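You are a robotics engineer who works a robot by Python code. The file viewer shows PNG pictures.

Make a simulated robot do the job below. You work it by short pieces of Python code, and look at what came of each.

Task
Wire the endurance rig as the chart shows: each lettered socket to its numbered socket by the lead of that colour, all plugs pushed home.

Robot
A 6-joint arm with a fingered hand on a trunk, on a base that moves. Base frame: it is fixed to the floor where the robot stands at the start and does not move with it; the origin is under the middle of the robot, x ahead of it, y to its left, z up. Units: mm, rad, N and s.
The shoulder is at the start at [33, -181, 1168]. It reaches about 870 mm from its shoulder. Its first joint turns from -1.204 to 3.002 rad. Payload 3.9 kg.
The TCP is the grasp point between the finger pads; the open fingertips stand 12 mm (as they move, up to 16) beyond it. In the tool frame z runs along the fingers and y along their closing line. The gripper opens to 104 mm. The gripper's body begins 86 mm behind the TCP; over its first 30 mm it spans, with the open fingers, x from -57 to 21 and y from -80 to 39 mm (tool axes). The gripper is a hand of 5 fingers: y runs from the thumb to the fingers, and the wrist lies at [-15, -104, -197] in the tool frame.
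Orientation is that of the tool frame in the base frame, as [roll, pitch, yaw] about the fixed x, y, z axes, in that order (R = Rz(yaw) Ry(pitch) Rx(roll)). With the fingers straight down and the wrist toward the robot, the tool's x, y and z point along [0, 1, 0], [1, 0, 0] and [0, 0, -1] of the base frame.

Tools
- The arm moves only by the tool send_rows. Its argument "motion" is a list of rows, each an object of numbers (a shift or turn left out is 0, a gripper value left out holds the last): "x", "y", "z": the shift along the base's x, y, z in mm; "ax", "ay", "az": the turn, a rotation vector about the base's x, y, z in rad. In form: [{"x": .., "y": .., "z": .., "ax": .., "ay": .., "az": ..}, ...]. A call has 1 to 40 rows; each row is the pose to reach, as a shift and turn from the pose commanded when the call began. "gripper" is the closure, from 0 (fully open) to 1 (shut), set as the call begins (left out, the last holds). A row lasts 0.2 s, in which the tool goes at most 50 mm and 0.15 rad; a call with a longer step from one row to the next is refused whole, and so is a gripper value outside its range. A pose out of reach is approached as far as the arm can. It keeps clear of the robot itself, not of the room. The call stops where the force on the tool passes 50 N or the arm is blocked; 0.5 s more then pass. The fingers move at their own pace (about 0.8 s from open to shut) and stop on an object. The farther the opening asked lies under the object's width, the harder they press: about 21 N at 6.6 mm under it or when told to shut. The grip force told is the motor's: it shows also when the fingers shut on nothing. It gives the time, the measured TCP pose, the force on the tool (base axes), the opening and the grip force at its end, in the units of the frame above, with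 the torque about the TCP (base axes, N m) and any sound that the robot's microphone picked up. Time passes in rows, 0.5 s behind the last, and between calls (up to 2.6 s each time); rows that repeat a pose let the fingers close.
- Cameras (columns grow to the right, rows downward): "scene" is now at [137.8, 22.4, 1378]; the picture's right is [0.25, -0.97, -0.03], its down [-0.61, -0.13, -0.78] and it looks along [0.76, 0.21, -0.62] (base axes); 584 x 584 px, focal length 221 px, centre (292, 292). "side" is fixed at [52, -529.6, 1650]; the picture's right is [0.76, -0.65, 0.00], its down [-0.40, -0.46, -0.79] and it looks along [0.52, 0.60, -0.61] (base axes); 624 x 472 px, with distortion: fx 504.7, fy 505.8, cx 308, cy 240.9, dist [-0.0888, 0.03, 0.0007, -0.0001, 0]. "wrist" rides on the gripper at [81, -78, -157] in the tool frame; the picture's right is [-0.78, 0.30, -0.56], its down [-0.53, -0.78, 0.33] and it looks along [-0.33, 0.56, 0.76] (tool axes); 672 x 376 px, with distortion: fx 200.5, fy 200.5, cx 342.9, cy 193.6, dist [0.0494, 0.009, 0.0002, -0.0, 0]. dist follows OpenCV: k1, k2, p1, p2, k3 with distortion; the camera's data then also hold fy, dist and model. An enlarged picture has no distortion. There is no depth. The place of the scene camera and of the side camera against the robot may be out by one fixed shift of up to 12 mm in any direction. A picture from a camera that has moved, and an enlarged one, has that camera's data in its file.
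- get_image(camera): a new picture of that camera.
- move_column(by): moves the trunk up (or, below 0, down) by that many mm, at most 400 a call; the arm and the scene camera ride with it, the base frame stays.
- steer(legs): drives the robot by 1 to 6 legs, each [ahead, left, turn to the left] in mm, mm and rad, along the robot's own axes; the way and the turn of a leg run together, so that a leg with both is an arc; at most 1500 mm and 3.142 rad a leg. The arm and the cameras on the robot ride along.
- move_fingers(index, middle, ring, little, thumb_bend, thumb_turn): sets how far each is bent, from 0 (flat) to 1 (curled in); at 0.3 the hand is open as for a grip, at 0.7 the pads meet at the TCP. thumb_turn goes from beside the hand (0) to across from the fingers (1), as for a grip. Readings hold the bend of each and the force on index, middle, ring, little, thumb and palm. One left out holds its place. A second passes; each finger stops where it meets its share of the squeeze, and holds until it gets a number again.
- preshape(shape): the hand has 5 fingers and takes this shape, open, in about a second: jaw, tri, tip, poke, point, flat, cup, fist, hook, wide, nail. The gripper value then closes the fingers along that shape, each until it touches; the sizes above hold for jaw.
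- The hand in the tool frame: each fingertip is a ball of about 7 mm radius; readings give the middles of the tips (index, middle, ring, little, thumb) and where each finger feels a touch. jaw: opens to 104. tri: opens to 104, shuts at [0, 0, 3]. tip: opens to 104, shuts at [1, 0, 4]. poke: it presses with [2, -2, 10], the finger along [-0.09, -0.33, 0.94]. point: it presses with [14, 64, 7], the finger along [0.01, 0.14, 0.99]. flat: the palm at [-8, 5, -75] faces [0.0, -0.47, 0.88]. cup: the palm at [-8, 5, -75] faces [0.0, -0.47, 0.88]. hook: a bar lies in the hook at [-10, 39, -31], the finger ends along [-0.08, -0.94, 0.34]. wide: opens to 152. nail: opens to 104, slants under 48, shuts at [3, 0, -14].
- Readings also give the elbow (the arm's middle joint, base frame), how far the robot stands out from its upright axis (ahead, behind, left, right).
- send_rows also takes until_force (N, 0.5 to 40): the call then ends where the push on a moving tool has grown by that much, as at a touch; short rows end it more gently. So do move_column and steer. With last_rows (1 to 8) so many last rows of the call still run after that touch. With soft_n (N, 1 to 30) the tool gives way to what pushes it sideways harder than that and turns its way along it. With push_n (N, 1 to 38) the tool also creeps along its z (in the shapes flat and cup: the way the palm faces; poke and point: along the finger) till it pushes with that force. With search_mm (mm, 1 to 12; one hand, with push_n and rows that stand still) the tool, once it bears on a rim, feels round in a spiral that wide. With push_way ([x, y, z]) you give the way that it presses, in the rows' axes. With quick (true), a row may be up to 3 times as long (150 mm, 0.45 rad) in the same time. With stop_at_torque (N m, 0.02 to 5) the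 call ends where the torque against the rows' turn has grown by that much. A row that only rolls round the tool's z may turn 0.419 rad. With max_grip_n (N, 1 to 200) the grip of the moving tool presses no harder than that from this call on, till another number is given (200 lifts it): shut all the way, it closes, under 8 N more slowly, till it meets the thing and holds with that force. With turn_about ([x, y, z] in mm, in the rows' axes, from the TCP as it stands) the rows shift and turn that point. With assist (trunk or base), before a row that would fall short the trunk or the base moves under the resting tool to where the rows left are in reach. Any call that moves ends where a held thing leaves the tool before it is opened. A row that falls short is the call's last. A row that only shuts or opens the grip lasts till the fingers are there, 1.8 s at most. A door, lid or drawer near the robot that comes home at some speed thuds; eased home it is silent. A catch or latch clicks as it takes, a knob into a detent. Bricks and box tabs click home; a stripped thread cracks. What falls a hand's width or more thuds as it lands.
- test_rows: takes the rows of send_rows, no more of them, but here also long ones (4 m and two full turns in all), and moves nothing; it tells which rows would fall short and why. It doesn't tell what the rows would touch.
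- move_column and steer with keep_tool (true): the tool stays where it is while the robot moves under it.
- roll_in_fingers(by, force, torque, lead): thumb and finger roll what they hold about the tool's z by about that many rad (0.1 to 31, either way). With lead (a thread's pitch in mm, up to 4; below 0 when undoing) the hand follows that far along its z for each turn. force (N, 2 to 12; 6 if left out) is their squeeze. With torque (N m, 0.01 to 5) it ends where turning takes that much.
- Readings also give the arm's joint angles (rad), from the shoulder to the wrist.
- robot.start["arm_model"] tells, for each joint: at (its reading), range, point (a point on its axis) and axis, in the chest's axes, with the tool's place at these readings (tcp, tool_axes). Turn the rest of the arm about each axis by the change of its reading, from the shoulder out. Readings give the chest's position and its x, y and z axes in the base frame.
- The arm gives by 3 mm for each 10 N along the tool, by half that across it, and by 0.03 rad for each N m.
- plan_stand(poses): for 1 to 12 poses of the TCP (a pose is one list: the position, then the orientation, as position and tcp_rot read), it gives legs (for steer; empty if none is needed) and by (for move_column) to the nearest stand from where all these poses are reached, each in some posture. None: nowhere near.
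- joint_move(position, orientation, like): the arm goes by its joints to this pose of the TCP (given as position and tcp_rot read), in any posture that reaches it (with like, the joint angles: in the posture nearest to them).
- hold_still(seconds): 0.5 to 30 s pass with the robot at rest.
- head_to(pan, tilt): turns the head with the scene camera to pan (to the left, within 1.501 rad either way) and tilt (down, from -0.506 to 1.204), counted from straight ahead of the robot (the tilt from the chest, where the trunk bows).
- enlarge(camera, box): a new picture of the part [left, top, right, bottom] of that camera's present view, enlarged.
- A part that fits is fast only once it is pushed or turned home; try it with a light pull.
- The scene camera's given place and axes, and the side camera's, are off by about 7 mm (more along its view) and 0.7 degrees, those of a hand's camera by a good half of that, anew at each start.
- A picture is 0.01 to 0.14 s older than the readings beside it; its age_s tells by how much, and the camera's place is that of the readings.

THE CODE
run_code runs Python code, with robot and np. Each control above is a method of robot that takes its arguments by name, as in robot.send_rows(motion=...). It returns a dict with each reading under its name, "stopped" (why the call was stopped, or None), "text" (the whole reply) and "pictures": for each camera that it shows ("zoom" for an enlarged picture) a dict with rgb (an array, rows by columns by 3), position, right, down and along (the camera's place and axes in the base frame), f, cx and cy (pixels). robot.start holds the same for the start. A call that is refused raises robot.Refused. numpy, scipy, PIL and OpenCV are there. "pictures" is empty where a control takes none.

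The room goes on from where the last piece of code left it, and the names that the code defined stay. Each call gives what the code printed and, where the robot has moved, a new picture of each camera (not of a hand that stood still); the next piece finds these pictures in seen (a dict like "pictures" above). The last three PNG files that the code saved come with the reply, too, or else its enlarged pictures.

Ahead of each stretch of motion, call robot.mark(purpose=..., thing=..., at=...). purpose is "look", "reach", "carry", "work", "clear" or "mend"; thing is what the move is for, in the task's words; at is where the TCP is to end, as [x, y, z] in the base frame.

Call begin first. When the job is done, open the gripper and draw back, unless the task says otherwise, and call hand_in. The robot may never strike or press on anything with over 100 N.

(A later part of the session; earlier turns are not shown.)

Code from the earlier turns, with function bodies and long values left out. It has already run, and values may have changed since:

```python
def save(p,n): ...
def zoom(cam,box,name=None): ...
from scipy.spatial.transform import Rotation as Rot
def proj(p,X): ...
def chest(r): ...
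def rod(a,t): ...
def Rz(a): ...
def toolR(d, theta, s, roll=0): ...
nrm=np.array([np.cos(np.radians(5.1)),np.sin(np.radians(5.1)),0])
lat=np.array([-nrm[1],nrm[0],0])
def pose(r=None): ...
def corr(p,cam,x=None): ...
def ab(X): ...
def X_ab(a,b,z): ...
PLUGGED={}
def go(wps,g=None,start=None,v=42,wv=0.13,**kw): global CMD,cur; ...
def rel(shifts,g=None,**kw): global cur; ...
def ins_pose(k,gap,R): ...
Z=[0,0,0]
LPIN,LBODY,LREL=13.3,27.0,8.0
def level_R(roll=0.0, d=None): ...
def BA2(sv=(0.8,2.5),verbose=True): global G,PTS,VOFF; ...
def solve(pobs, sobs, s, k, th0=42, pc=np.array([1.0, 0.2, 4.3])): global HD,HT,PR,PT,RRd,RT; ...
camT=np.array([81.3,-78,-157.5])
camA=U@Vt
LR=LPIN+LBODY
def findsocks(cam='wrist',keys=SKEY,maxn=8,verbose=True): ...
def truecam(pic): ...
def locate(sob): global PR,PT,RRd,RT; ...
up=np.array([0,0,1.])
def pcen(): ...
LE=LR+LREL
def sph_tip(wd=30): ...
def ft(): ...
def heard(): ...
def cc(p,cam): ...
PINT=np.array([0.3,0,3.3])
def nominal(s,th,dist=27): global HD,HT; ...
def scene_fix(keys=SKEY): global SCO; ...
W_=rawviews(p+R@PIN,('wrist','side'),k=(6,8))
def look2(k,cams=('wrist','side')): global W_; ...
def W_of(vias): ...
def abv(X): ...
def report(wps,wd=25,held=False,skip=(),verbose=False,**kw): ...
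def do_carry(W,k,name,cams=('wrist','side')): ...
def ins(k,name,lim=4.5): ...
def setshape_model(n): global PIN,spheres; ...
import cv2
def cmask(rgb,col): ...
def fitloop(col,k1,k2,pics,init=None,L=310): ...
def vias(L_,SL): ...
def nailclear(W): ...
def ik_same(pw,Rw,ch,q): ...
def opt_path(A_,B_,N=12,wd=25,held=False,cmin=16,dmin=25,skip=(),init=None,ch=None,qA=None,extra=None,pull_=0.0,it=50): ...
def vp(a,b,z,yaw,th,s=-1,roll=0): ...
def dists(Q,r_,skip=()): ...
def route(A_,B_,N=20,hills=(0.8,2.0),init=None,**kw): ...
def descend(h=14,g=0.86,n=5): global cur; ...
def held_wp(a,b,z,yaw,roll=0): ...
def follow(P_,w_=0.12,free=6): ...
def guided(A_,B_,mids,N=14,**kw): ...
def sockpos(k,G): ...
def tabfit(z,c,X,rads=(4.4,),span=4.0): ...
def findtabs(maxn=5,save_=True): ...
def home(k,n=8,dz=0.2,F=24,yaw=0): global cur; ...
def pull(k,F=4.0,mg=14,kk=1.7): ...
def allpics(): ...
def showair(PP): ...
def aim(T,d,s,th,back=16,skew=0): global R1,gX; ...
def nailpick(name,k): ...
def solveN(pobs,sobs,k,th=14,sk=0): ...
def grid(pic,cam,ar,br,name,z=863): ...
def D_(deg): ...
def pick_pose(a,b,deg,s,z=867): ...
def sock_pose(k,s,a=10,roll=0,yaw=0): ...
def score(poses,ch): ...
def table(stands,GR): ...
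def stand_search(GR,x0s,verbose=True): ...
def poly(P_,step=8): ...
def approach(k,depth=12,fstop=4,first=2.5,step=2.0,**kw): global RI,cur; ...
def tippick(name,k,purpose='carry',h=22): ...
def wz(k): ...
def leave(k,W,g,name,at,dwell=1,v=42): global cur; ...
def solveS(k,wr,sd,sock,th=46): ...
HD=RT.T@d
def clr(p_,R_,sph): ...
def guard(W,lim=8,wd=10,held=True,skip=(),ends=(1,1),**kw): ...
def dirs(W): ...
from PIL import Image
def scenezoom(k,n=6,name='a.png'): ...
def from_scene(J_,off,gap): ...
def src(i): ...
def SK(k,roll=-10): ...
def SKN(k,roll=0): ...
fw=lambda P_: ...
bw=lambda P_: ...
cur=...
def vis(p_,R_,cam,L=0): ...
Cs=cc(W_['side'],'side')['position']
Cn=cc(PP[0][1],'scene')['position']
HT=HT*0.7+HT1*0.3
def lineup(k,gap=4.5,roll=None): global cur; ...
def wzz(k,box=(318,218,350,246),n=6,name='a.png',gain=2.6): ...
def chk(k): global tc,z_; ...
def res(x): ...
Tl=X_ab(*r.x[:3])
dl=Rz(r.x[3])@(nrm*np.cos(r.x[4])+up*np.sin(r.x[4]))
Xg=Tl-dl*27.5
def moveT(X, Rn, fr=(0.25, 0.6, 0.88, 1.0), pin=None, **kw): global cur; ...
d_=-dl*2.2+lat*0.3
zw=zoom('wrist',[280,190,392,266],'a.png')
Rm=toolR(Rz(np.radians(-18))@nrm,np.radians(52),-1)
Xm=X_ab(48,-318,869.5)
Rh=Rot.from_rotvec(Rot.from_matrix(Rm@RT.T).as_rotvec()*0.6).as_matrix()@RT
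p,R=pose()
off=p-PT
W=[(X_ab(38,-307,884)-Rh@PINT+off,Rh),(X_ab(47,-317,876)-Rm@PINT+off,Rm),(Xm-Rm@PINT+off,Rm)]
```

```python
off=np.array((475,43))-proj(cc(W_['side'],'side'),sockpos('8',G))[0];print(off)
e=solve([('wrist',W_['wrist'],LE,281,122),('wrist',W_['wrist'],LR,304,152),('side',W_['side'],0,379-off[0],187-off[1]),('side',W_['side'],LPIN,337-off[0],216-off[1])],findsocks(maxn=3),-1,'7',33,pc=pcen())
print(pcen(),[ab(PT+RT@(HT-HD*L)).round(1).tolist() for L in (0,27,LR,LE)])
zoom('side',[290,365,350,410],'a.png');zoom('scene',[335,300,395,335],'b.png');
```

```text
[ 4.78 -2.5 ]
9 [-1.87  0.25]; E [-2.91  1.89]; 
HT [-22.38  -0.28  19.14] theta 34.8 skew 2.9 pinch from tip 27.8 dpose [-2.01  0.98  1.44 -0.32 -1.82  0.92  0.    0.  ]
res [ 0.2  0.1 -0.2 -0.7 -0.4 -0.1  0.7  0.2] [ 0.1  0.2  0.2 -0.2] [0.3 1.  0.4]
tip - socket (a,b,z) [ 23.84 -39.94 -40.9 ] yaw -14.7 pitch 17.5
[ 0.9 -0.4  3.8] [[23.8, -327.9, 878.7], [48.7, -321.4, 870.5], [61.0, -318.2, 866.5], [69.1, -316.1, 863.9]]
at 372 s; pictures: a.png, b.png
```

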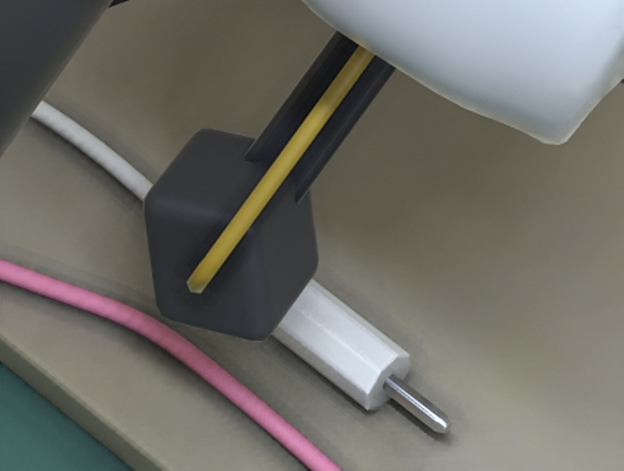

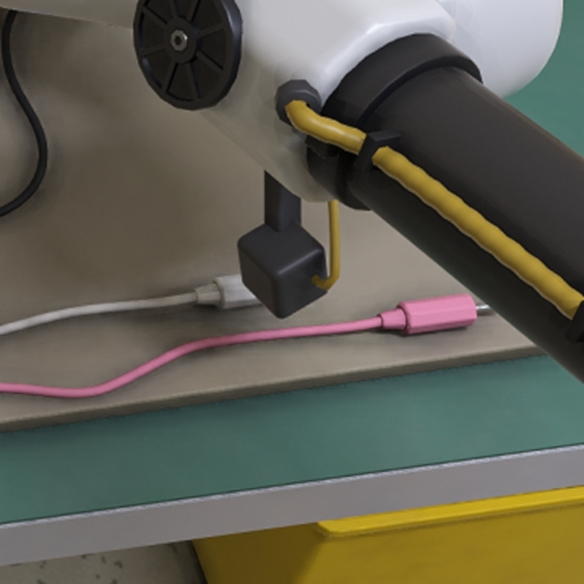

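```python
rel([nrm*1.4-up*1.6,nrm*2.4-up*3.2]);ft()
nominal(-1,40,27.8)
p,R=pose();R3=Rz(np.radians(-24))@level_R(np.radians(-4));p3=ins_pose('7',12,R3)-lat*28-lat*1.5-nrm*-1.5
print(vis(p3,R3,Cs),vis(p3,R3,Cs,10),clr(p3,R3,sph_tip(10)))
zoom('wrist',[280,190,392,266],'a.png');
```

```text
{'clock': 372.6, 'stopped': None, 'position': [609.6, -91.0, 870.3], 'wrist_force': [0.5, -0.8, 6.5], 'torque': [0.02, 0.02, -0.01], 'grip_width': 7.9, 'grasp_force': 10.7, 'finger forces': [11.4, 0.0, 0.0, 0.0, 11.7, 0.0]}
  tips [2.2, 10.0, 4.0] [-0.5, -11.2, 3.2] touch [[1.9, 6.5, 5.7], None, None, None, [0.8, -6.1, 2.2]]
(8.0, 'wrist') (2.3, 'wrist') {'rig': (16.9, 'lpip'), 'rail': (38.9, 'lpip'), 'mat': (51.8, 'itip'), 'plugs': (21.0, 'lmcp'), 'cords': (11.1, 'palm')}
at 373 s; pictures: scene, wrist, side, a.png
```

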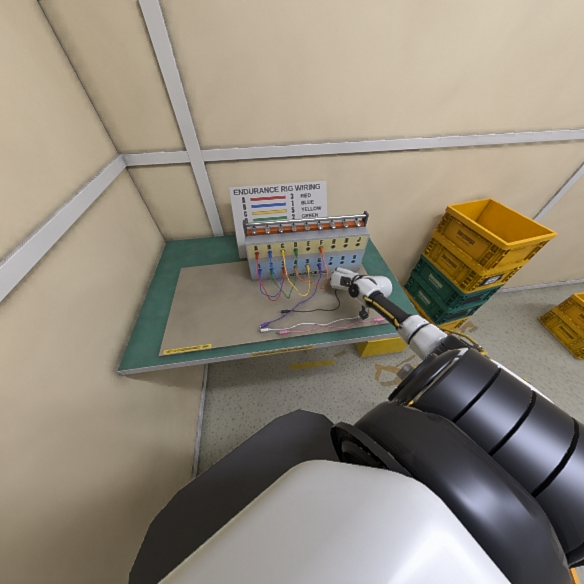

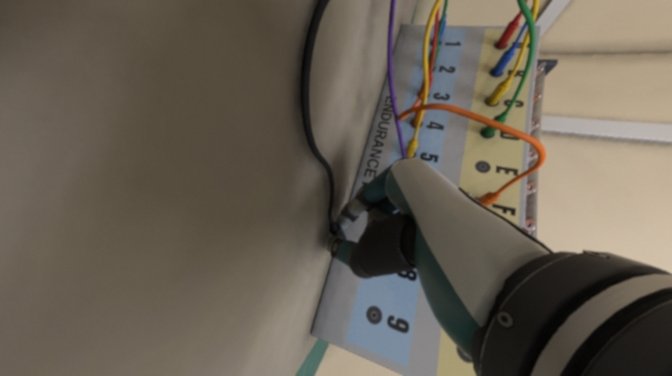

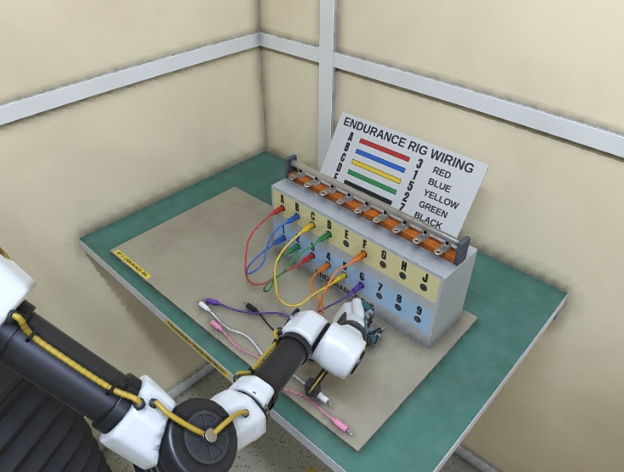

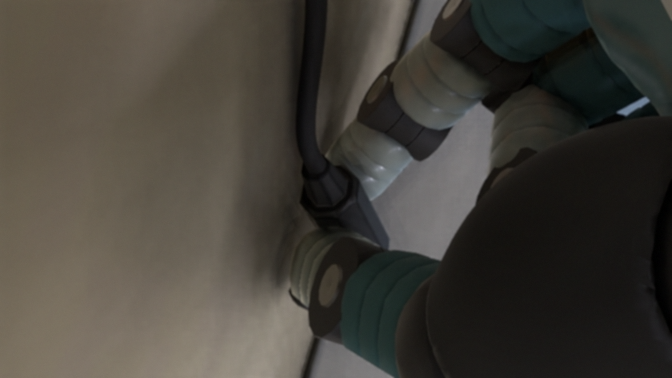

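```python
nominal(-1,38,27.8)
p,R=pose();R3=Rz(np.radians(-24))@level_R(np.radians(-5));p3=ins_pose('7',12,R3)-lat*28+nrm*1.5
W=[(p+up*7,R),(p3,R3)]
if report(W,wd=10,held=True,v=20,wv=0.1):
    robot.mark(purpose='carry',thing='black lead, right plug to socket 7',at=ins_pose('7',4.5,level_R(0)).tolist())
    go(W,v=20,wv=0.1);ft();print(cur['finger forces'],heard());look2('7');zv=wzz('7',box=(318,216,350,244),name='c.png')
```

```text
rows 5 det 80.0 margin 0.81 err 0.2 dq 0.2 {'rig': (9.3, 'pin', 4), 'rail': (31.3, 'pin', 4), 'mat': (6.0, 'relief', 0), 'plugs': (18.6, 'lmcp', 4), 'cords': (10.1, 'palm', 4)}
 pinch [[48, -320, 877], [46, -319, 891], [43, -314, 904], [38, -308, 916], [35, -305, 920]]
every row is in reach
{'clock': 374.4, 'stopped': None, 'position': [620.5, -74.6, 919.0], 'tcp_rot': [-3.033, 0.655, 2.877], 'wrist_force': [0.2, 0.0, 0.1], 'grip_width': 7.2, 'grasp_force': 10.9, 'joint angles': [0.105, 0.826, 0.0, 1.454, 0.855, -0.773, -1.035]}
  err [-0.58 -0.37 -4.18] [0.17 0.27 0.18]
  tips [2.2, 10.0, 4.0] [2.7, -11.2, 3.1] touch [[3.7, 4.6, 4.1], None, None, None, [2.3, -6.6, 3.7]]
[9.7, 0.1, 0.0, 0.0, 9.6, 0.0] []
wrist tip,front,rear,relief,socket [[374.0, 252.0], [354.0, 218.0], [306.0, 137.0], [289.0, 106.0], [451.0, 115.0]]
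side tip,front,rear,relief,socket [[388.0, 212.0], [342.0, 225.0], [248.0, 253.0], [217.0, 263.0], [330.0, 129.0]]
at 375 s; pictures: scene, wrist, side, a.png, b.png, c.png
```

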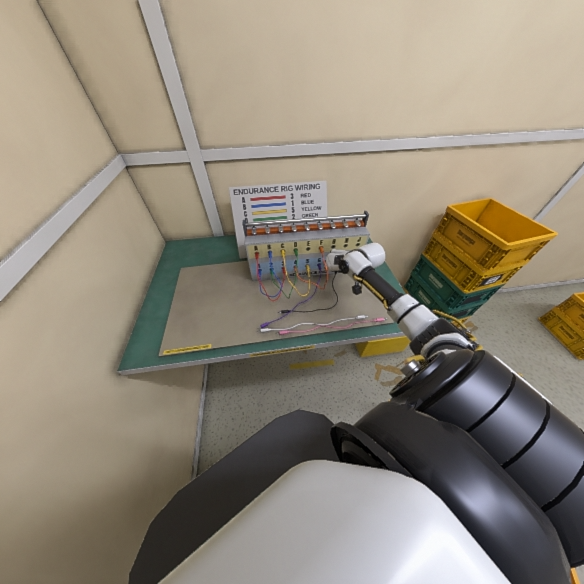

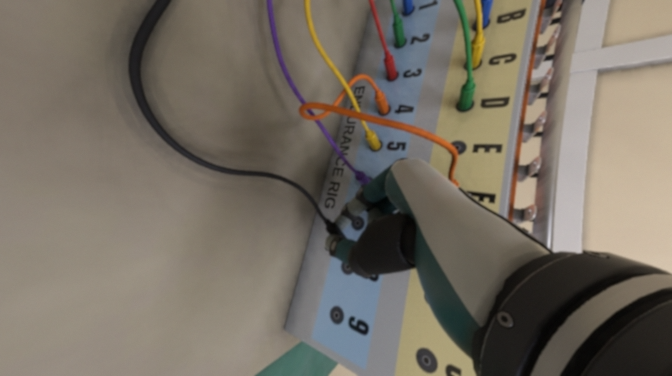

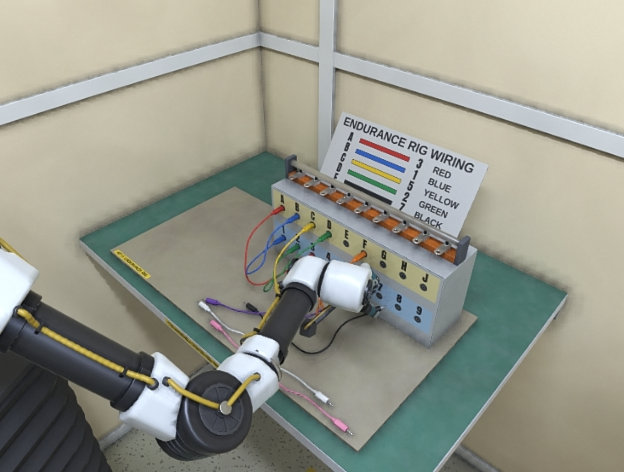

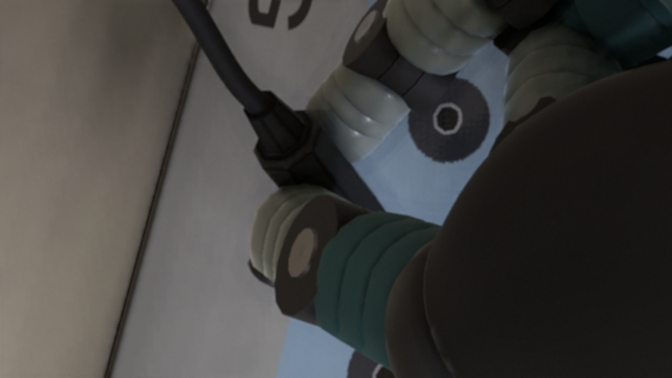

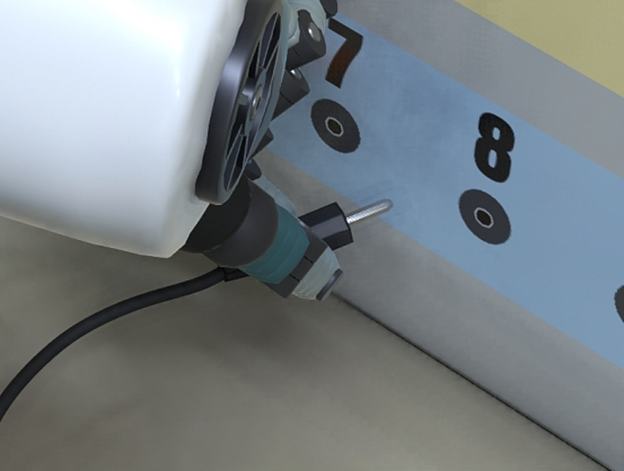

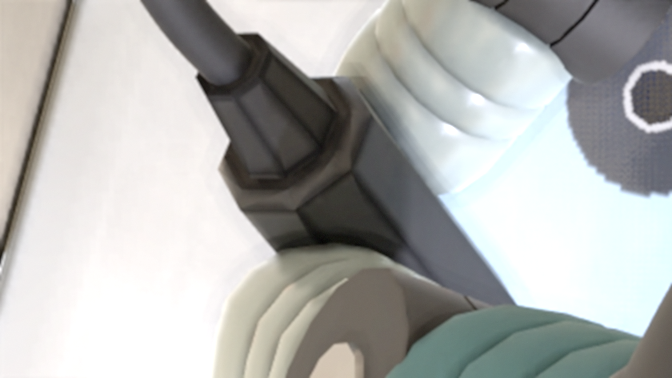

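```python
def solveZ(k,zv,wr,sd,sock,th,ks=None):
    off=np.array(sock)-proj(cc(W_['side'],'side'),sockpos(ks or k,G))[0]
    return solve([('wrist',zv,L,u,v) for L,u,v in wr]+[('side',W_['side'],L,u-off[0],v-off[1]) for L,u,v in sd],findsocks(maxn=4),-1,k,th,pc=pcen())
e=solveZ('7',zv,[(LE,234,65),(LR,293,142)],[(0,391,204),(LPIN,342,221),(LE,224,274)],(335,126),33)
RI=level_R(0);print(clr(ins_pose('7',4.5,RI),RI,sph_tip(10)),clr(ins_pose('7',-6,RI),RI,sph_tip(10)))
```

```text
7 [-0.72  0.67]; J [-1.4  -0.63]; E [-1.28  1.2 ]; 9 [-0.46 -0.25]; 
HT [-21.86   0.27  20.45] theta 31.1 skew 1.0 pinch from tip 29.7 dpose [-1.28  0.33  1.01 -0.84 -1.43  0.89  0.    0.  ]
res [ 0.2  1.2 -0.3 -0.4 -0.6 -0.7  1.7  0.5 -1.9 -0.2] [ 0.3 -0.8  0.6  0.4 -0.  -0.2 -0.5 -0. ] [-0.6 -0.4 -1.1]
tip - socket (a,b,z) [ 10.75 -26.41  -2.16] yaw -22.1 pitch 6.5
{'rig': (11.1, 'lpip'), 'rail': (33.1, 'lpip'), 'mat': (55.0, 'itip'), 'plugs': (18.6, 'lmcp'), 'cords': (6.4, 'imcp')} {'rig': (0.6, 'lpip'), 'rail': (22.6, 'lpip'), 'mat': (55.0, 'itip'), 'plugs': (18.5, 'lmcp'), 'cords': (10.7, 'imcp')}
at 375 s; pictures: 1840_zoom.png, 1841_zoom.png, 1842_zoom.png
```

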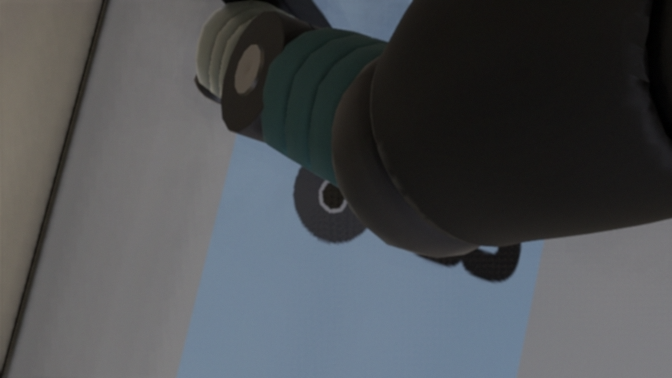

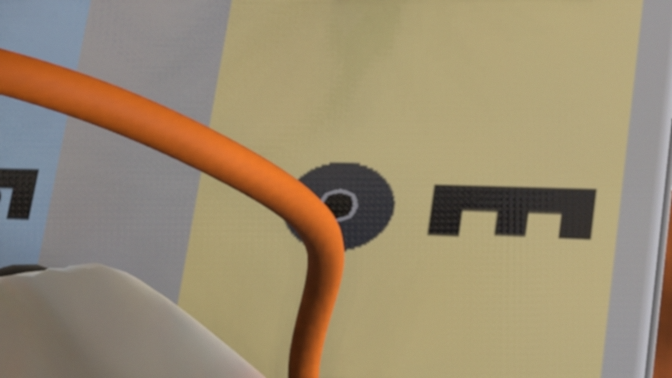

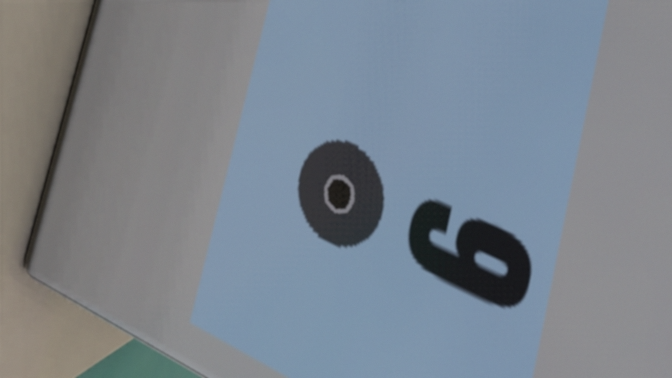

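```python
robot.mark(purpose='work',thing='black plug into socket 7',at=ins_pose('7',-13.3,level_R(0)).tolist())
lineup('7',3.5,roll=0);zv2=wzz('7',box=(318,216,350,244),name='c.png');ft()
print(proj(truecam(zv2),[sockpos('7',G)-nrm*(3.5+L) for L in (0,LPIN,LR,LE)]).round().tolist(),proj(truecam(zv2),[PT+RT@(HT-HD*L) for L in (0,LPIN,LR,LE)]).round().tolist())
```

```text
{'clock': 376.2, 'stopped': None, 'position': [626.6, -58.5, 924.9], 'tcp_rot': [-3.14, 0.543, -3.08], 'wrist_force': [0.9, 0.5, 0.3], 'grip_width': 6.5, 'grasp_force': 11.2, 'joint angles': [0.363, 0.867, 0.0, 1.136, 1.422, -1.089, -1.728]}
H [-0.52  1.49]; 9 [-0.15  1.25]; 8 [-0.18  1.51]; 
[-1.21  1.07  0.34 -0.67 -0.09 -0.32]
tip - socket [ 1.92  0.02 -0.53]
wrist tip,front,rear,relief,socket [[388.0, 253.0], [359.0, 218.0], [292.0, 138.0], [267.0, 108.0], [396.0, 249.0]]
side tip,front,rear,relief,socket [[364.0, 199.0], [332.0, 224.0], [265.0, 277.0], [243.0, 294.0], [363.0, 192.0]]
  tips [2.2, 10.0, 4.0] [1.8, -10.8, 4.2] touch [[2.9, 5.4, 4.6], None, None, None, [3.3, -6.0, 3.1]]
[[505.0, 390.0], [440.0, 313.0], [287.0, 132.0], [230.0, 65.0]] [[507.0, 398.0], [442.0, 320.0], [291.0, 140.0], [235.0, 72.0]]
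at 376 s; pictures: scene, wrist, side, a.png, b.png, c.png
```

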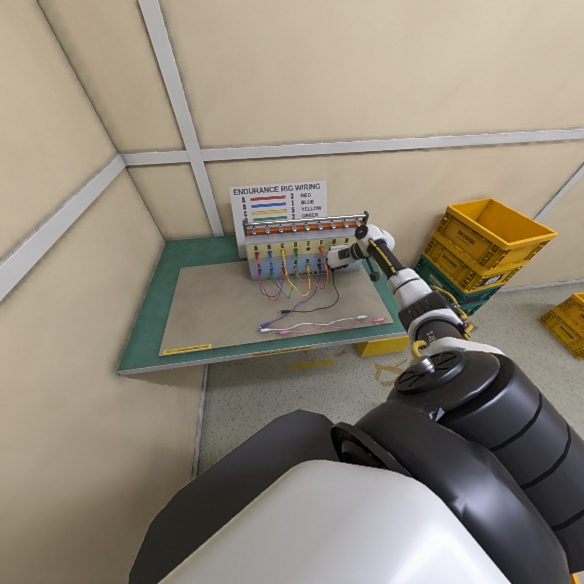

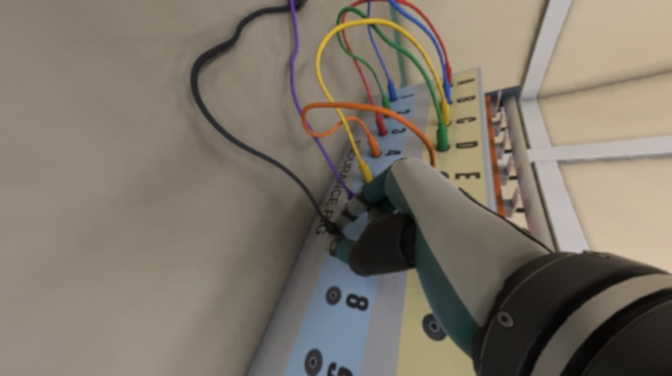

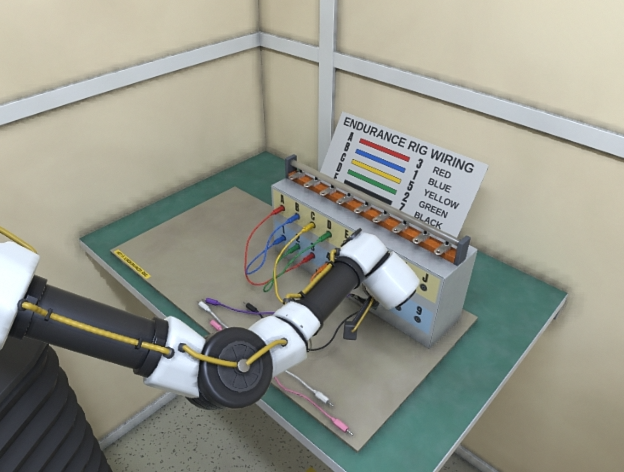

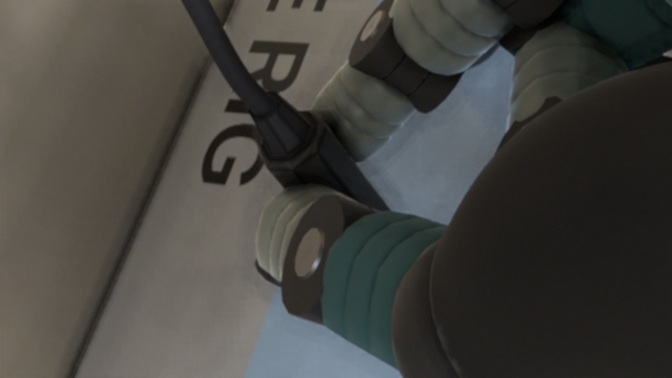

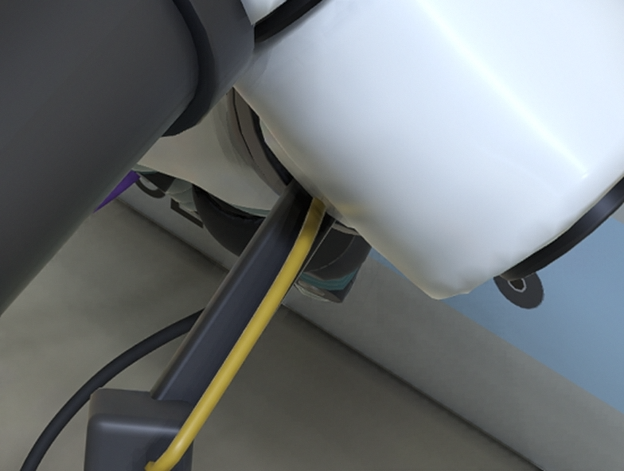

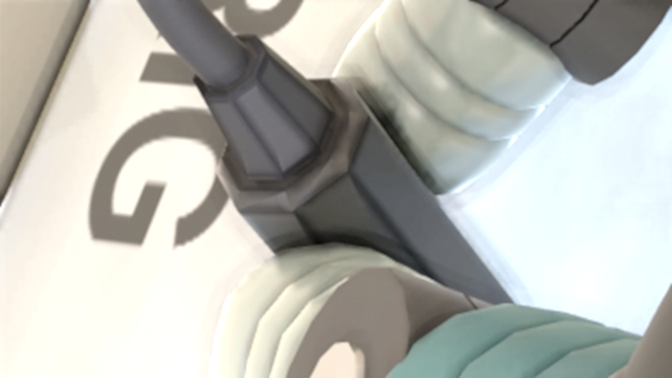

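```python
s=up*0.45
rel([s]+[s+nrm*1.4*i for i in range(1,8)],until_force=3.5);ft();print(heard());chk('7')
```

```text
{'clock': 378.0, 'stopped': "stopped in row 7: the force on the tool changed by as much as was asked; the commanded pose now lies on the row's line, as far along as the tool got", 'position': [629.5, -59.2, 925.3], 'wrist_force': [-2.5, 0.1, -0.2], 'torque': [0.0, 0.04, 0.02], 'grip_width': 7.2, 'grasp_force': 10.8, 'finger forces': [10.6, 0.0, 0.0, 0.0, 10.5, 0.0]}
  tips [2.2, 10.0, 4.0] [1.8, -10.8, 4.2] touch [[3.0, 6.5, 3.9], None, None, None, [2.8, -6.0, 3.9]]
[]

[-0.96  1.33  1.04 -1.58 -0.4  -0.12]
tip [-0.98  0.16 -0.02] fingers [[27.9, 10.6, 1.7], [27.9, -10.2, 1.7]]
axis at a=27,35,40,44,49 [[362.0, 231.0], [315.0, 176.0], [282.0, 138.0], [259.0, 110.0], [226.0, 72.0]]
at 378 s; pictures: scene, wrist, side, a.png
```

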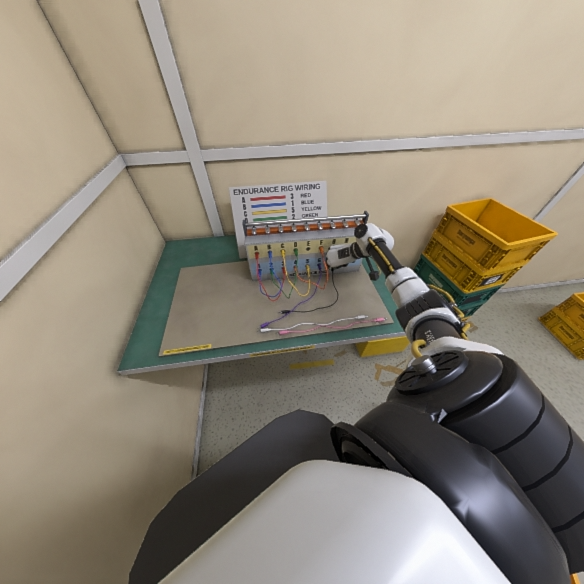

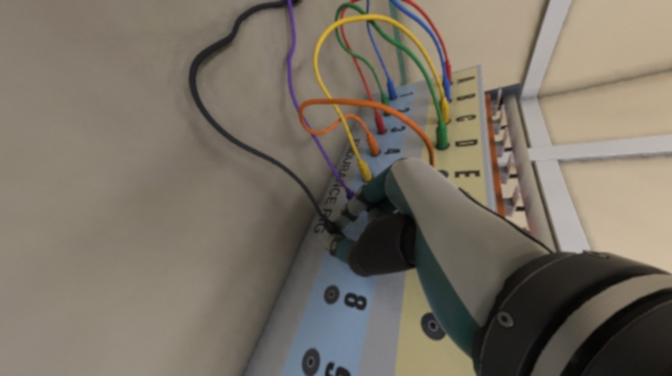

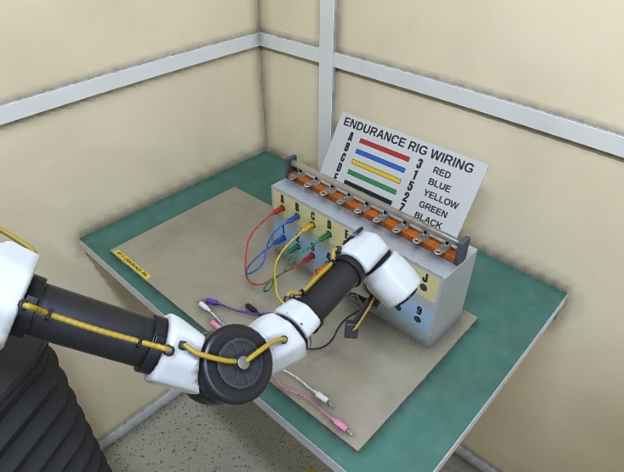

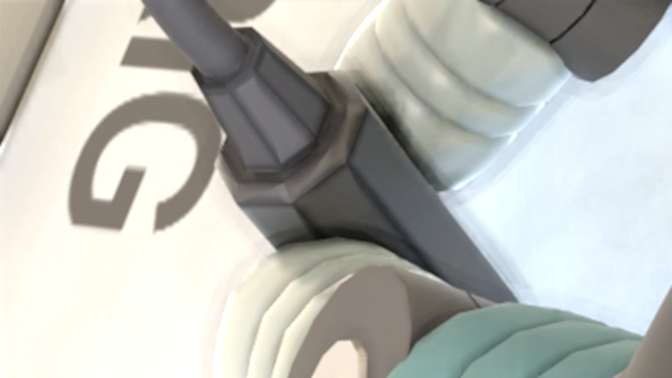

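```python
s=lat*1.0-up*1.1
rel([-nrm*3.2,-nrm*3.2+s]+[s+nrm*(-3.2+1.4*i) for i in range(1,8)],until_force=5.5);ft();print(heard());chk('7')
```

```text
{'clock': 380.3, 'stopped': None, 'position': [635.3, -58.8, 924.5], 'wrist_force': [-3.0, 0.9, -0.9], 'torque': [0.02, 0.04, -0.01], 'grip_width': 7.9, 'grasp_force': 11.6, 'finger forces': [10.3, 0.0, 0.0, 0.0, 10.0, 0.0]}
  tips [2.2, 10.0, 4.0] [1.8, -10.8, 4.2] touch [[2.8, 6.4, 4.4], None, None, None, [1.9, -5.5, 3.6]]
[]

[-1.37  0.09  0.37 -1.05 -0.12 -0.8 ]
tip [-6.86  1.15 -0.47] fingers [[22.0, 11.5, 1.2], [22.0, -9.3, 1.3]]
axis at a=27,35,40,44,49 [[329.0, 203.0], [280.0, 146.0], [245.0, 106.0], [221.0, 77.0], [186.0, 37.0]]
at 380 s; pictures: scene, wrist, side, a.png
```

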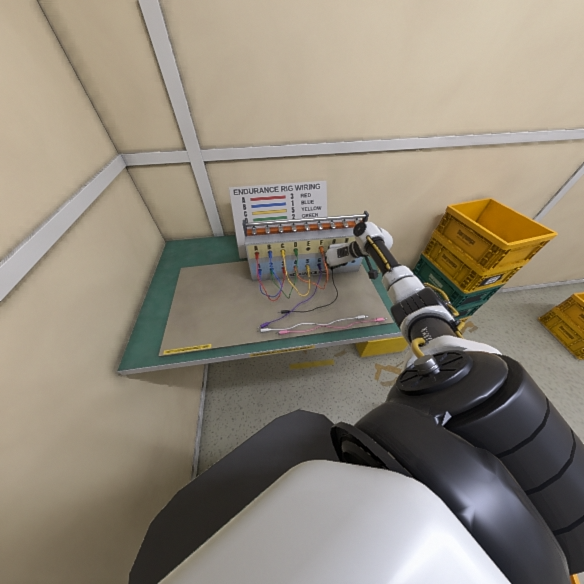

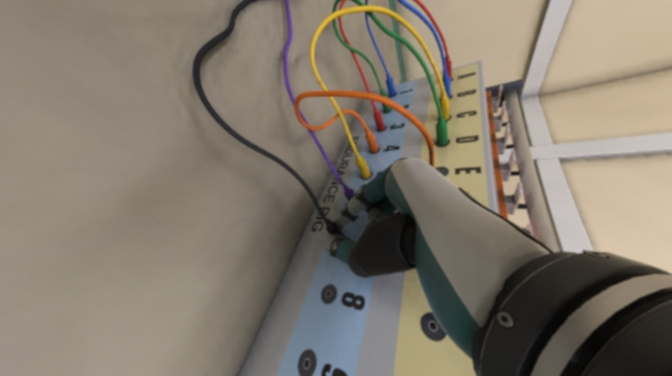

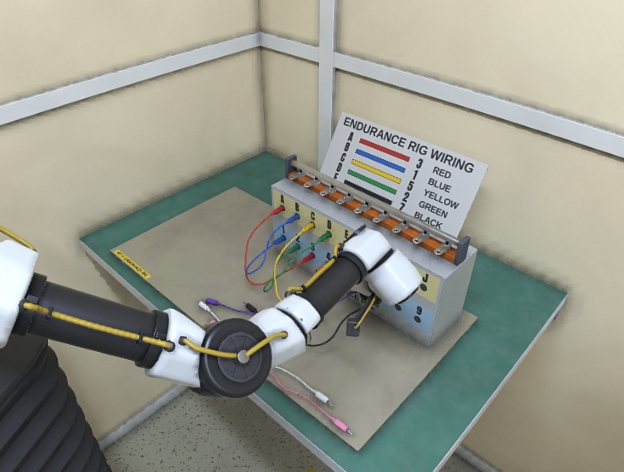

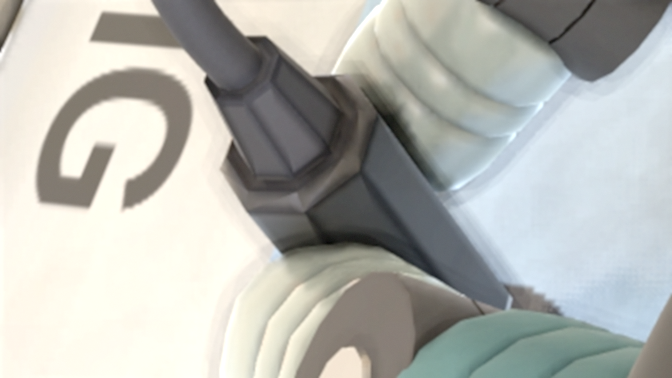

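```python
pc_=np.array([2.0,0,4.0]);X0=PT+RT@pc_
Rn=rod(lat,np.radians(-13))@RT;print(np.degrees(np.arcsin(Rn[:,2]@nrm)),clr(X0+nrm*9-Rn@pc_,Rn,sph_tip(8)))
moveT(X0-up*0.9-lat*0.3,Rn,fr=(0.3,0.7,1.0),pin=pc_);chk('7')
```

```text
43.96031491766129 {'rig': (5.1, 'itip'), 'rail': (27.1, 'itip'), 'mat': (54.8, 'itip'), 'plugs': (15.5, 'lmcp'), 'cords': (15.3, 'imcp')}
{'clock': 381.3, 'stopped': None, 'position': [635.2, -57.2, 922.7], 'wrist_force': [-2.8, -1.7, 0.3], 'grip_width': 10.0, 'finger forces': [4.2, 0.1, 0.0, 0.0, 4.9, 0.1]}
  tips [2.2, 10.0, 4.0] [1.0, -12.3, 3.4] touch [[1.7, 5.0, 4.3], None, None, None, [1.5, -5.9, 3.9]]

[-1.88 -0.56  1.   -0.77 -0.62 -1.16]
tip [-7.69  0.77  5.01] fingers [[20.8, 11.3, 0.2], [20.9, -11.0, 1.4]]
axis at a=27,35,40,44,49 [[353.0, 196.0], [328.0, 142.0], [311.0, 104.0], [298.0, 77.0], [280.0, 38.0]]
at 381 s; pictures: scene, wrist, side, a.png
```

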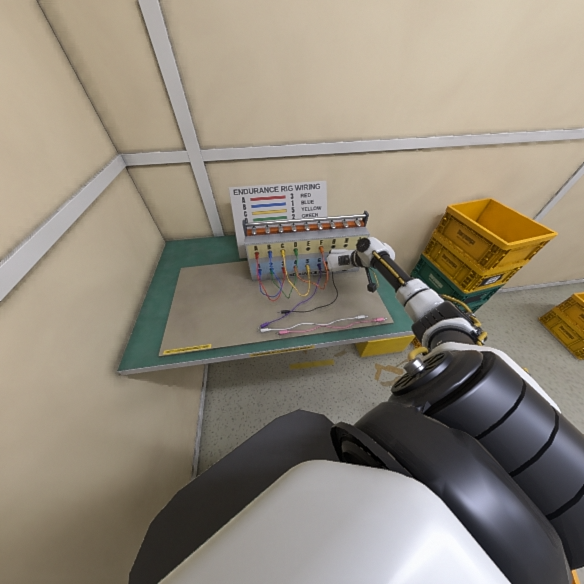

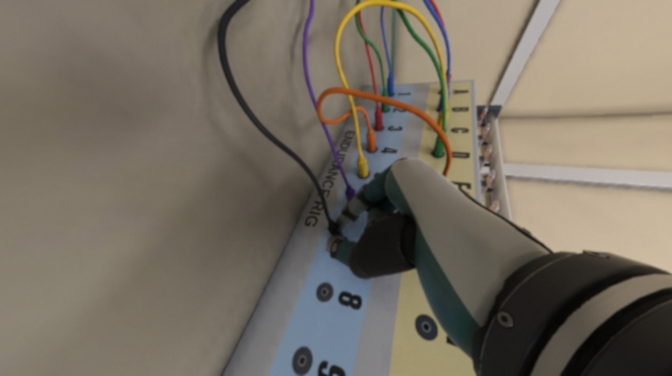

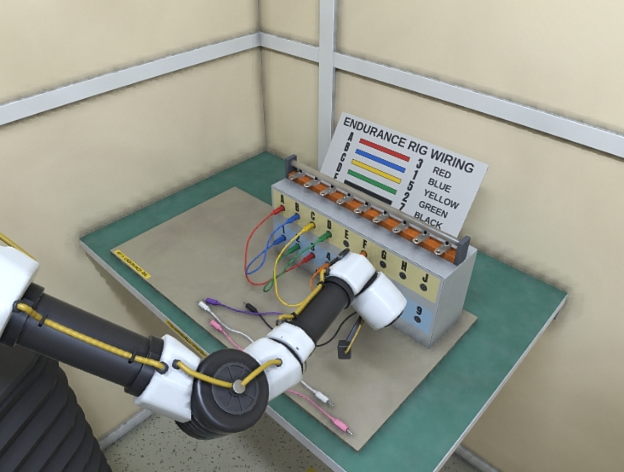

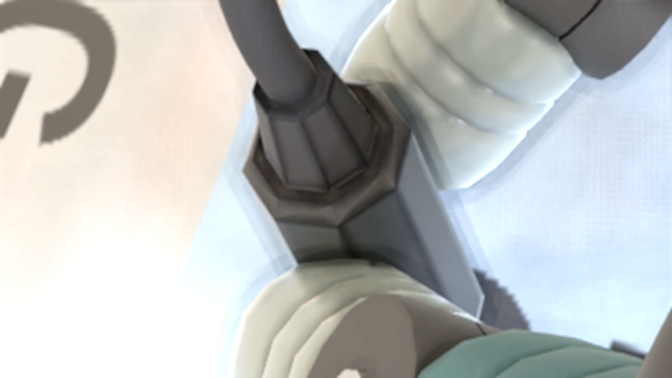

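```python
nominal(-1,44,27.6);HT=RT.T@(sockpos('7',G)+nrm*6.8-PT)
rel([-up*0.4]+[nrm*2.0*i-up*(0.4+0.1*i) for i in range(1,10)],until_force=25,g=1.0,max_grip_n=200);print(heard());ft();chk('7')
```

```text
{'clock': 383.6, 'stopped': None, 'position': [641.5, -57.6, 924.9], 'wrist_force': [-24.8, -2.8, 6.0], 'torque': [-0.05, 0.17, 0.03], 'grip_width': 8.6, 'grasp_force': 21.0, 'finger forces': [23.4, 0.0, 0.1, 0.0, 25.3, 0.1]}
[]
  tips [1.5, 9.1, 3.0] [4.5, -10.2, 1.9] touch [[3.4, 5.6, 4.3], None, None, None, [5.6, -7.2, 3.2]]

[-0.54  0.96  0.33 -1.42 -0.36 -0.11]
tip [-13.09  -0.63   0.73] fingers [[14.8, 9.6, 2.5], [18.1, -9.7, 1.1]]
axis at a=27,35,40,44,49 [[322.0, 139.0], [294.0, 81.0], [275.0, 40.0], [261.0, 10.0], [241.0, -32.0]]
at 384 s; pictures: scene, wrist, side, a.png
```

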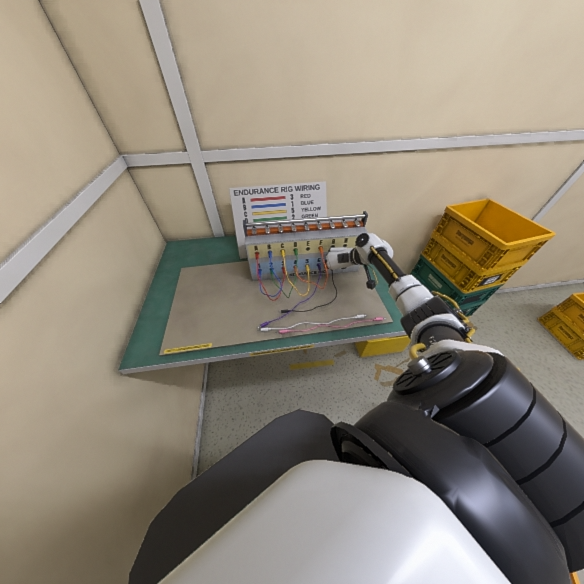

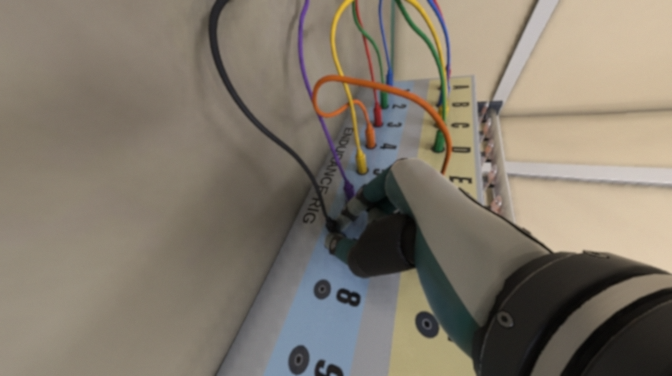

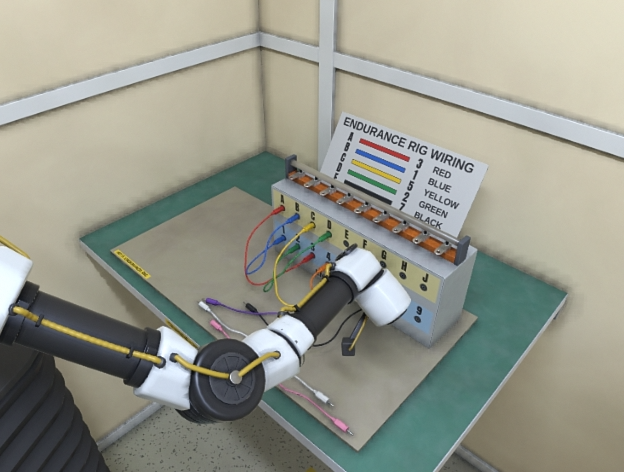

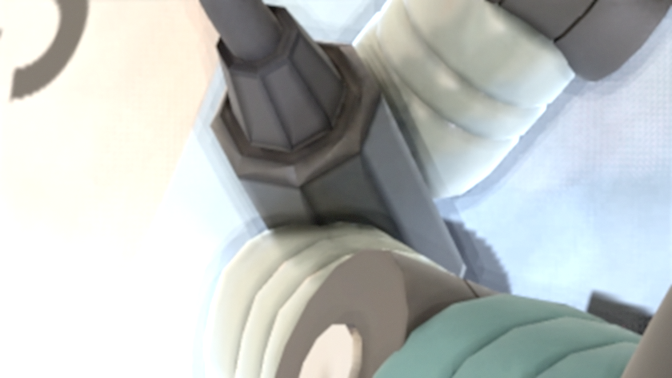

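```python
rel([up*1.0+nrm*0.3]+[up*1.2+nrm*1.4*i for i in range(1,4)],until_force=7,g=1.0,max_grip_n=200);print(heard());ft();chk('7')
```

```text
{'clock': 384.8, 'stopped': "stopped in row 3: the force on the tool changed by as much as was asked; the commanded pose now lies on the row's line, as far along as the tool got", 'position': [645.3, -57.3, 924.3], 'wrist_force': [-9.9, -1.5, 2.8], 'torque': [0.02, 0.03, -0.02], 'grip_width': 8.2, 'grasp_force': 21.1, 'finger forces': [20.9, 0.0, 0.1, 0.0, 21.3, 0.0]}
['heard: snap']
  tips [1.5, 9.1, 3.0] [3.3, -10.3, 1.9] touch [[2.0, 5.6, 3.5], None, None, None, [4.0, -5.8, 3.4]]

[-1.56  0.92  0.33 -0.44 -0.31 -0.78]
tip [-16.53  -0.58   1.41] fingers [[11.4, 9.5, 3.0], [13.7, -9.8, 2.5]]
axis at a=27,35,40,44,49 [[304.0, 112.0], [277.0, 52.0], [257.0, 10.0], [243.0, -21.0], [223.0, -64.0]]
at 385 s; pictures: scene, wrist, side, a.png
```

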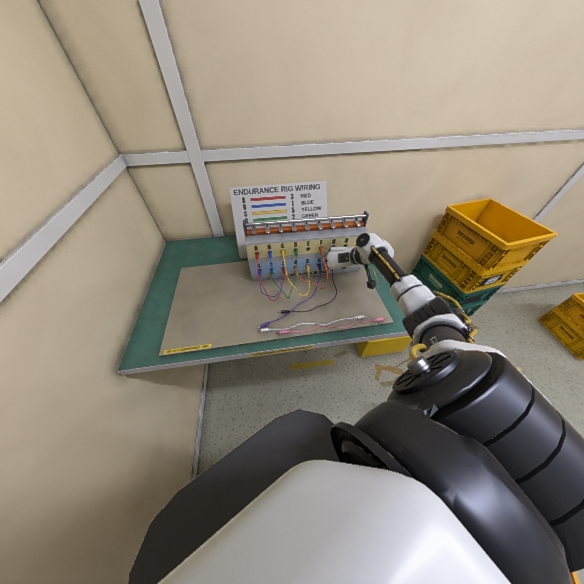

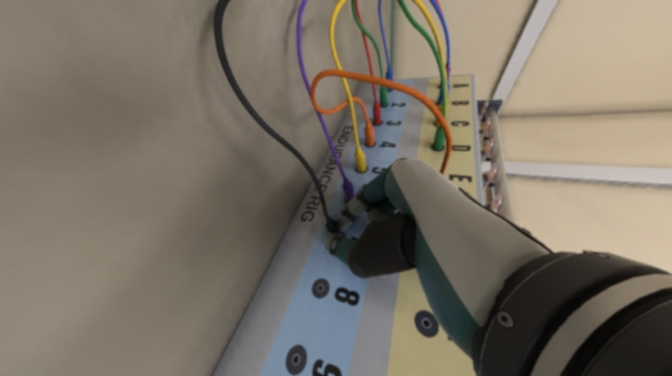

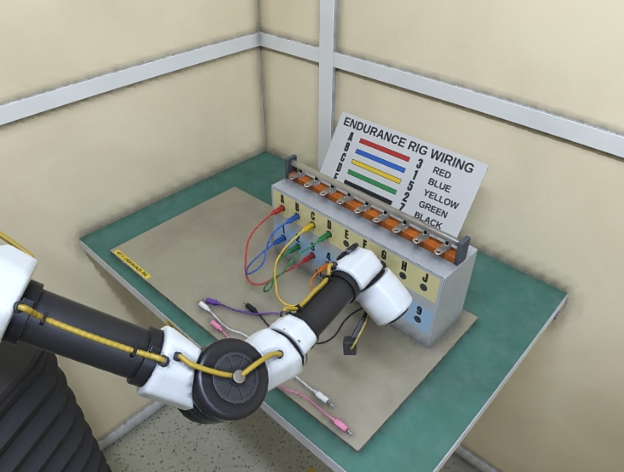

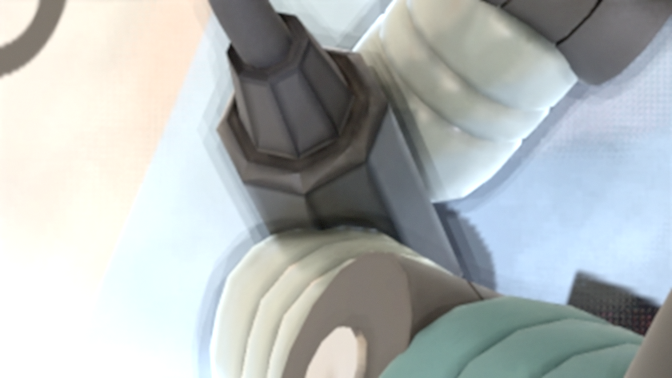

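```python
pull('7',F=3.0,kk=1.9,mg=16);PLUGGED['7']='black';ft();scene_fix()
Zs=zoom('scene',[245,262,405,345]);grid(Zs,'scene',(30,300),(-480,60),'a.png');im=Image.open('a.png');im.resize((im.width//2,im.height//2),Image.LANCZOS).save('a.png')
zw=zoom('side',[295,378,365,440],'b.png')
```

```text
{'clock': 385.6, 'stopped': None, 'position': [643.4, -58.7, 924.5], 'wrist_force': [2.6, -0.3, 1.6], 'torque': [0.02, 0.0, 0.0], 'grip_width': 6.9, 'grasp_force': 16.4, 'finger forces': [14.7, 0.0, 0.1, 0.0, 14.9, 0.0]}
pull force 2.6 []
  tips [1.0, 9.9, 3.8] [2.9, -11.0, 3.2] touch [[2.9, 4.7, 4.0], None, None, None, [2.4, -6.5, 2.9]]

scene shift [-0.15  1.  ] ['E', 'G', 'H', 'J', '8', '9'] 4.3
at 386 s; pictures: scene, wrist, side, a.png, b.png
```

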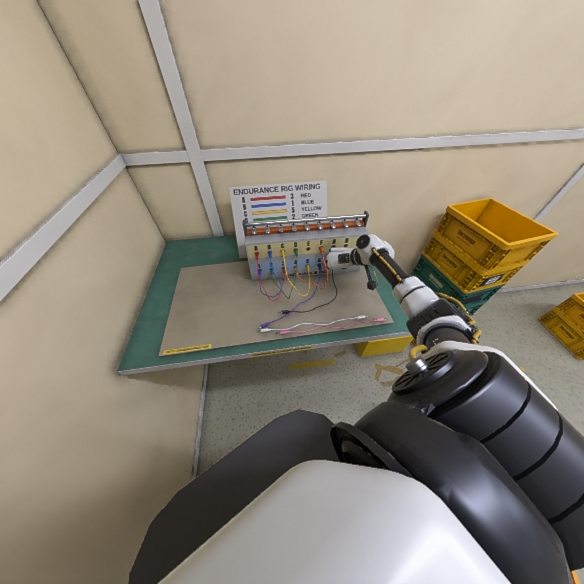

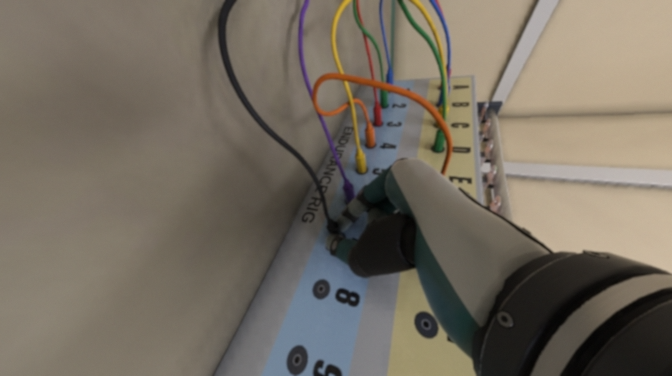

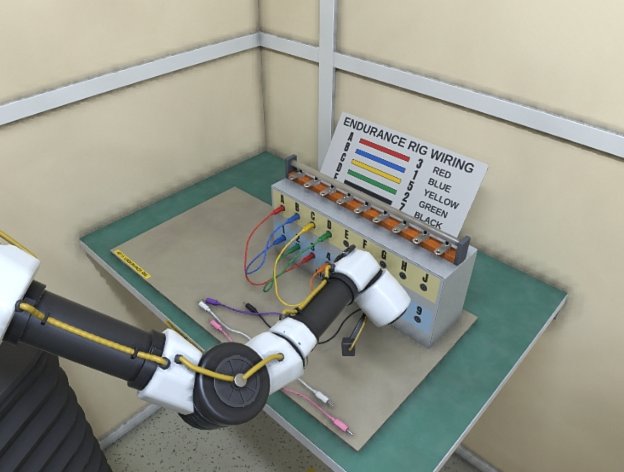

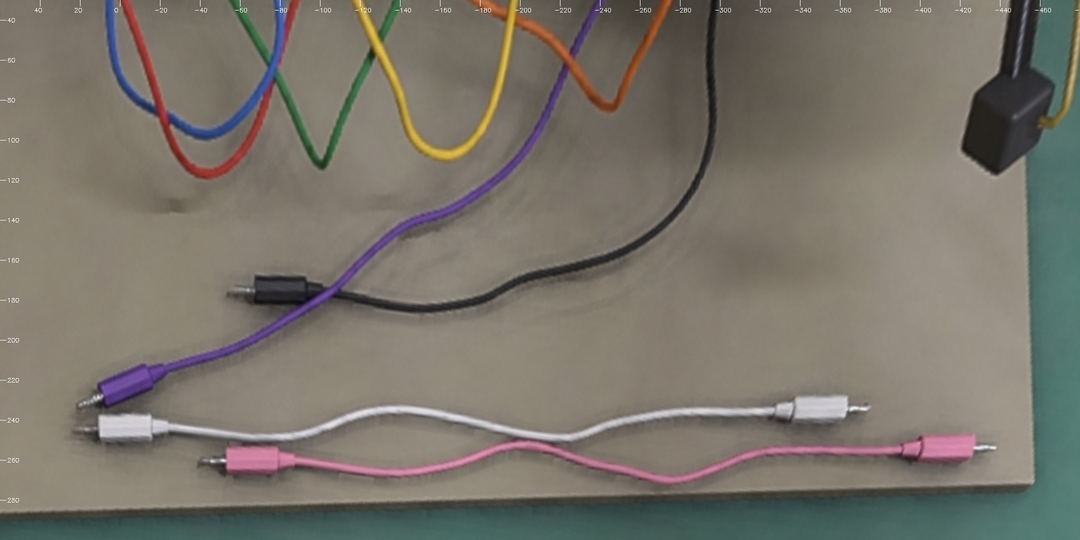

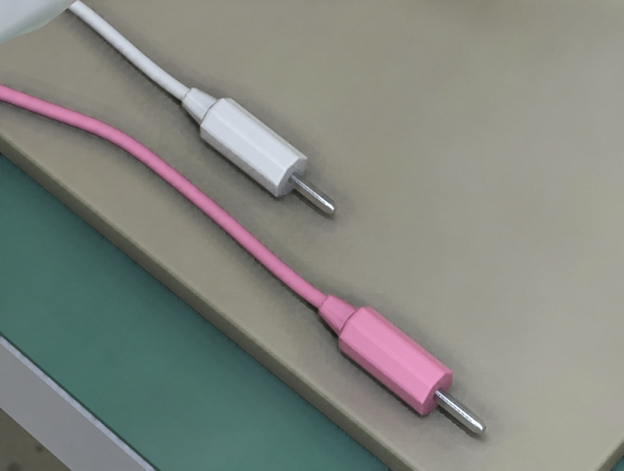

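```python
from scipy.ndimage import gaussian_filter,map_coordinates
def grabz(box=(318,216,350,244),n=6):
    zs=[zoom('wrist',box) for _ in range(n)];z=dict(zs[0]);z['acc']=np.mean([np.asarray(q['rgb']).astype(float) for q in zs],0);return z
def toolcam(z):
    # the wrist picture's camera in the tool frame
    d=dict(z);d['position']=camT.copy();d['right'],d['down'],d['along']=camA;return corr(d,'wrist')
print(locate(findsocks(maxn=4,verbose=False)));zc=grabz();c_=toolcam(zc);tc=truecam(zc)
X=sockpos('7',G)-nrm*27;print(proj(tc,X),proj(c_,RT.T@(X-PT)))
im=np.clip((zc['acc']/255)**0.6*255*2.0,0,255).astype('uint8')[:290,180:500];save(cv2.resize(im,None,fx=3,fy=3,interpolation=cv2.INTER_CUBIC),'a.png')
HDtrue=RT.T@nrm;HRtrue=RT.T@(sockpos('7',G)-nrm*27-PT);print(HDtrue,HRtrue)
```

```text
[-1.53  0.34  0.75 -0.71 -0.41 -0.79]
[[314.44 130.77]] [[314.44 130.77]]
[-0.72  0.02  0.69] [13.15 -1.02 -4.57]
at 386 s; pictures: a.png
```

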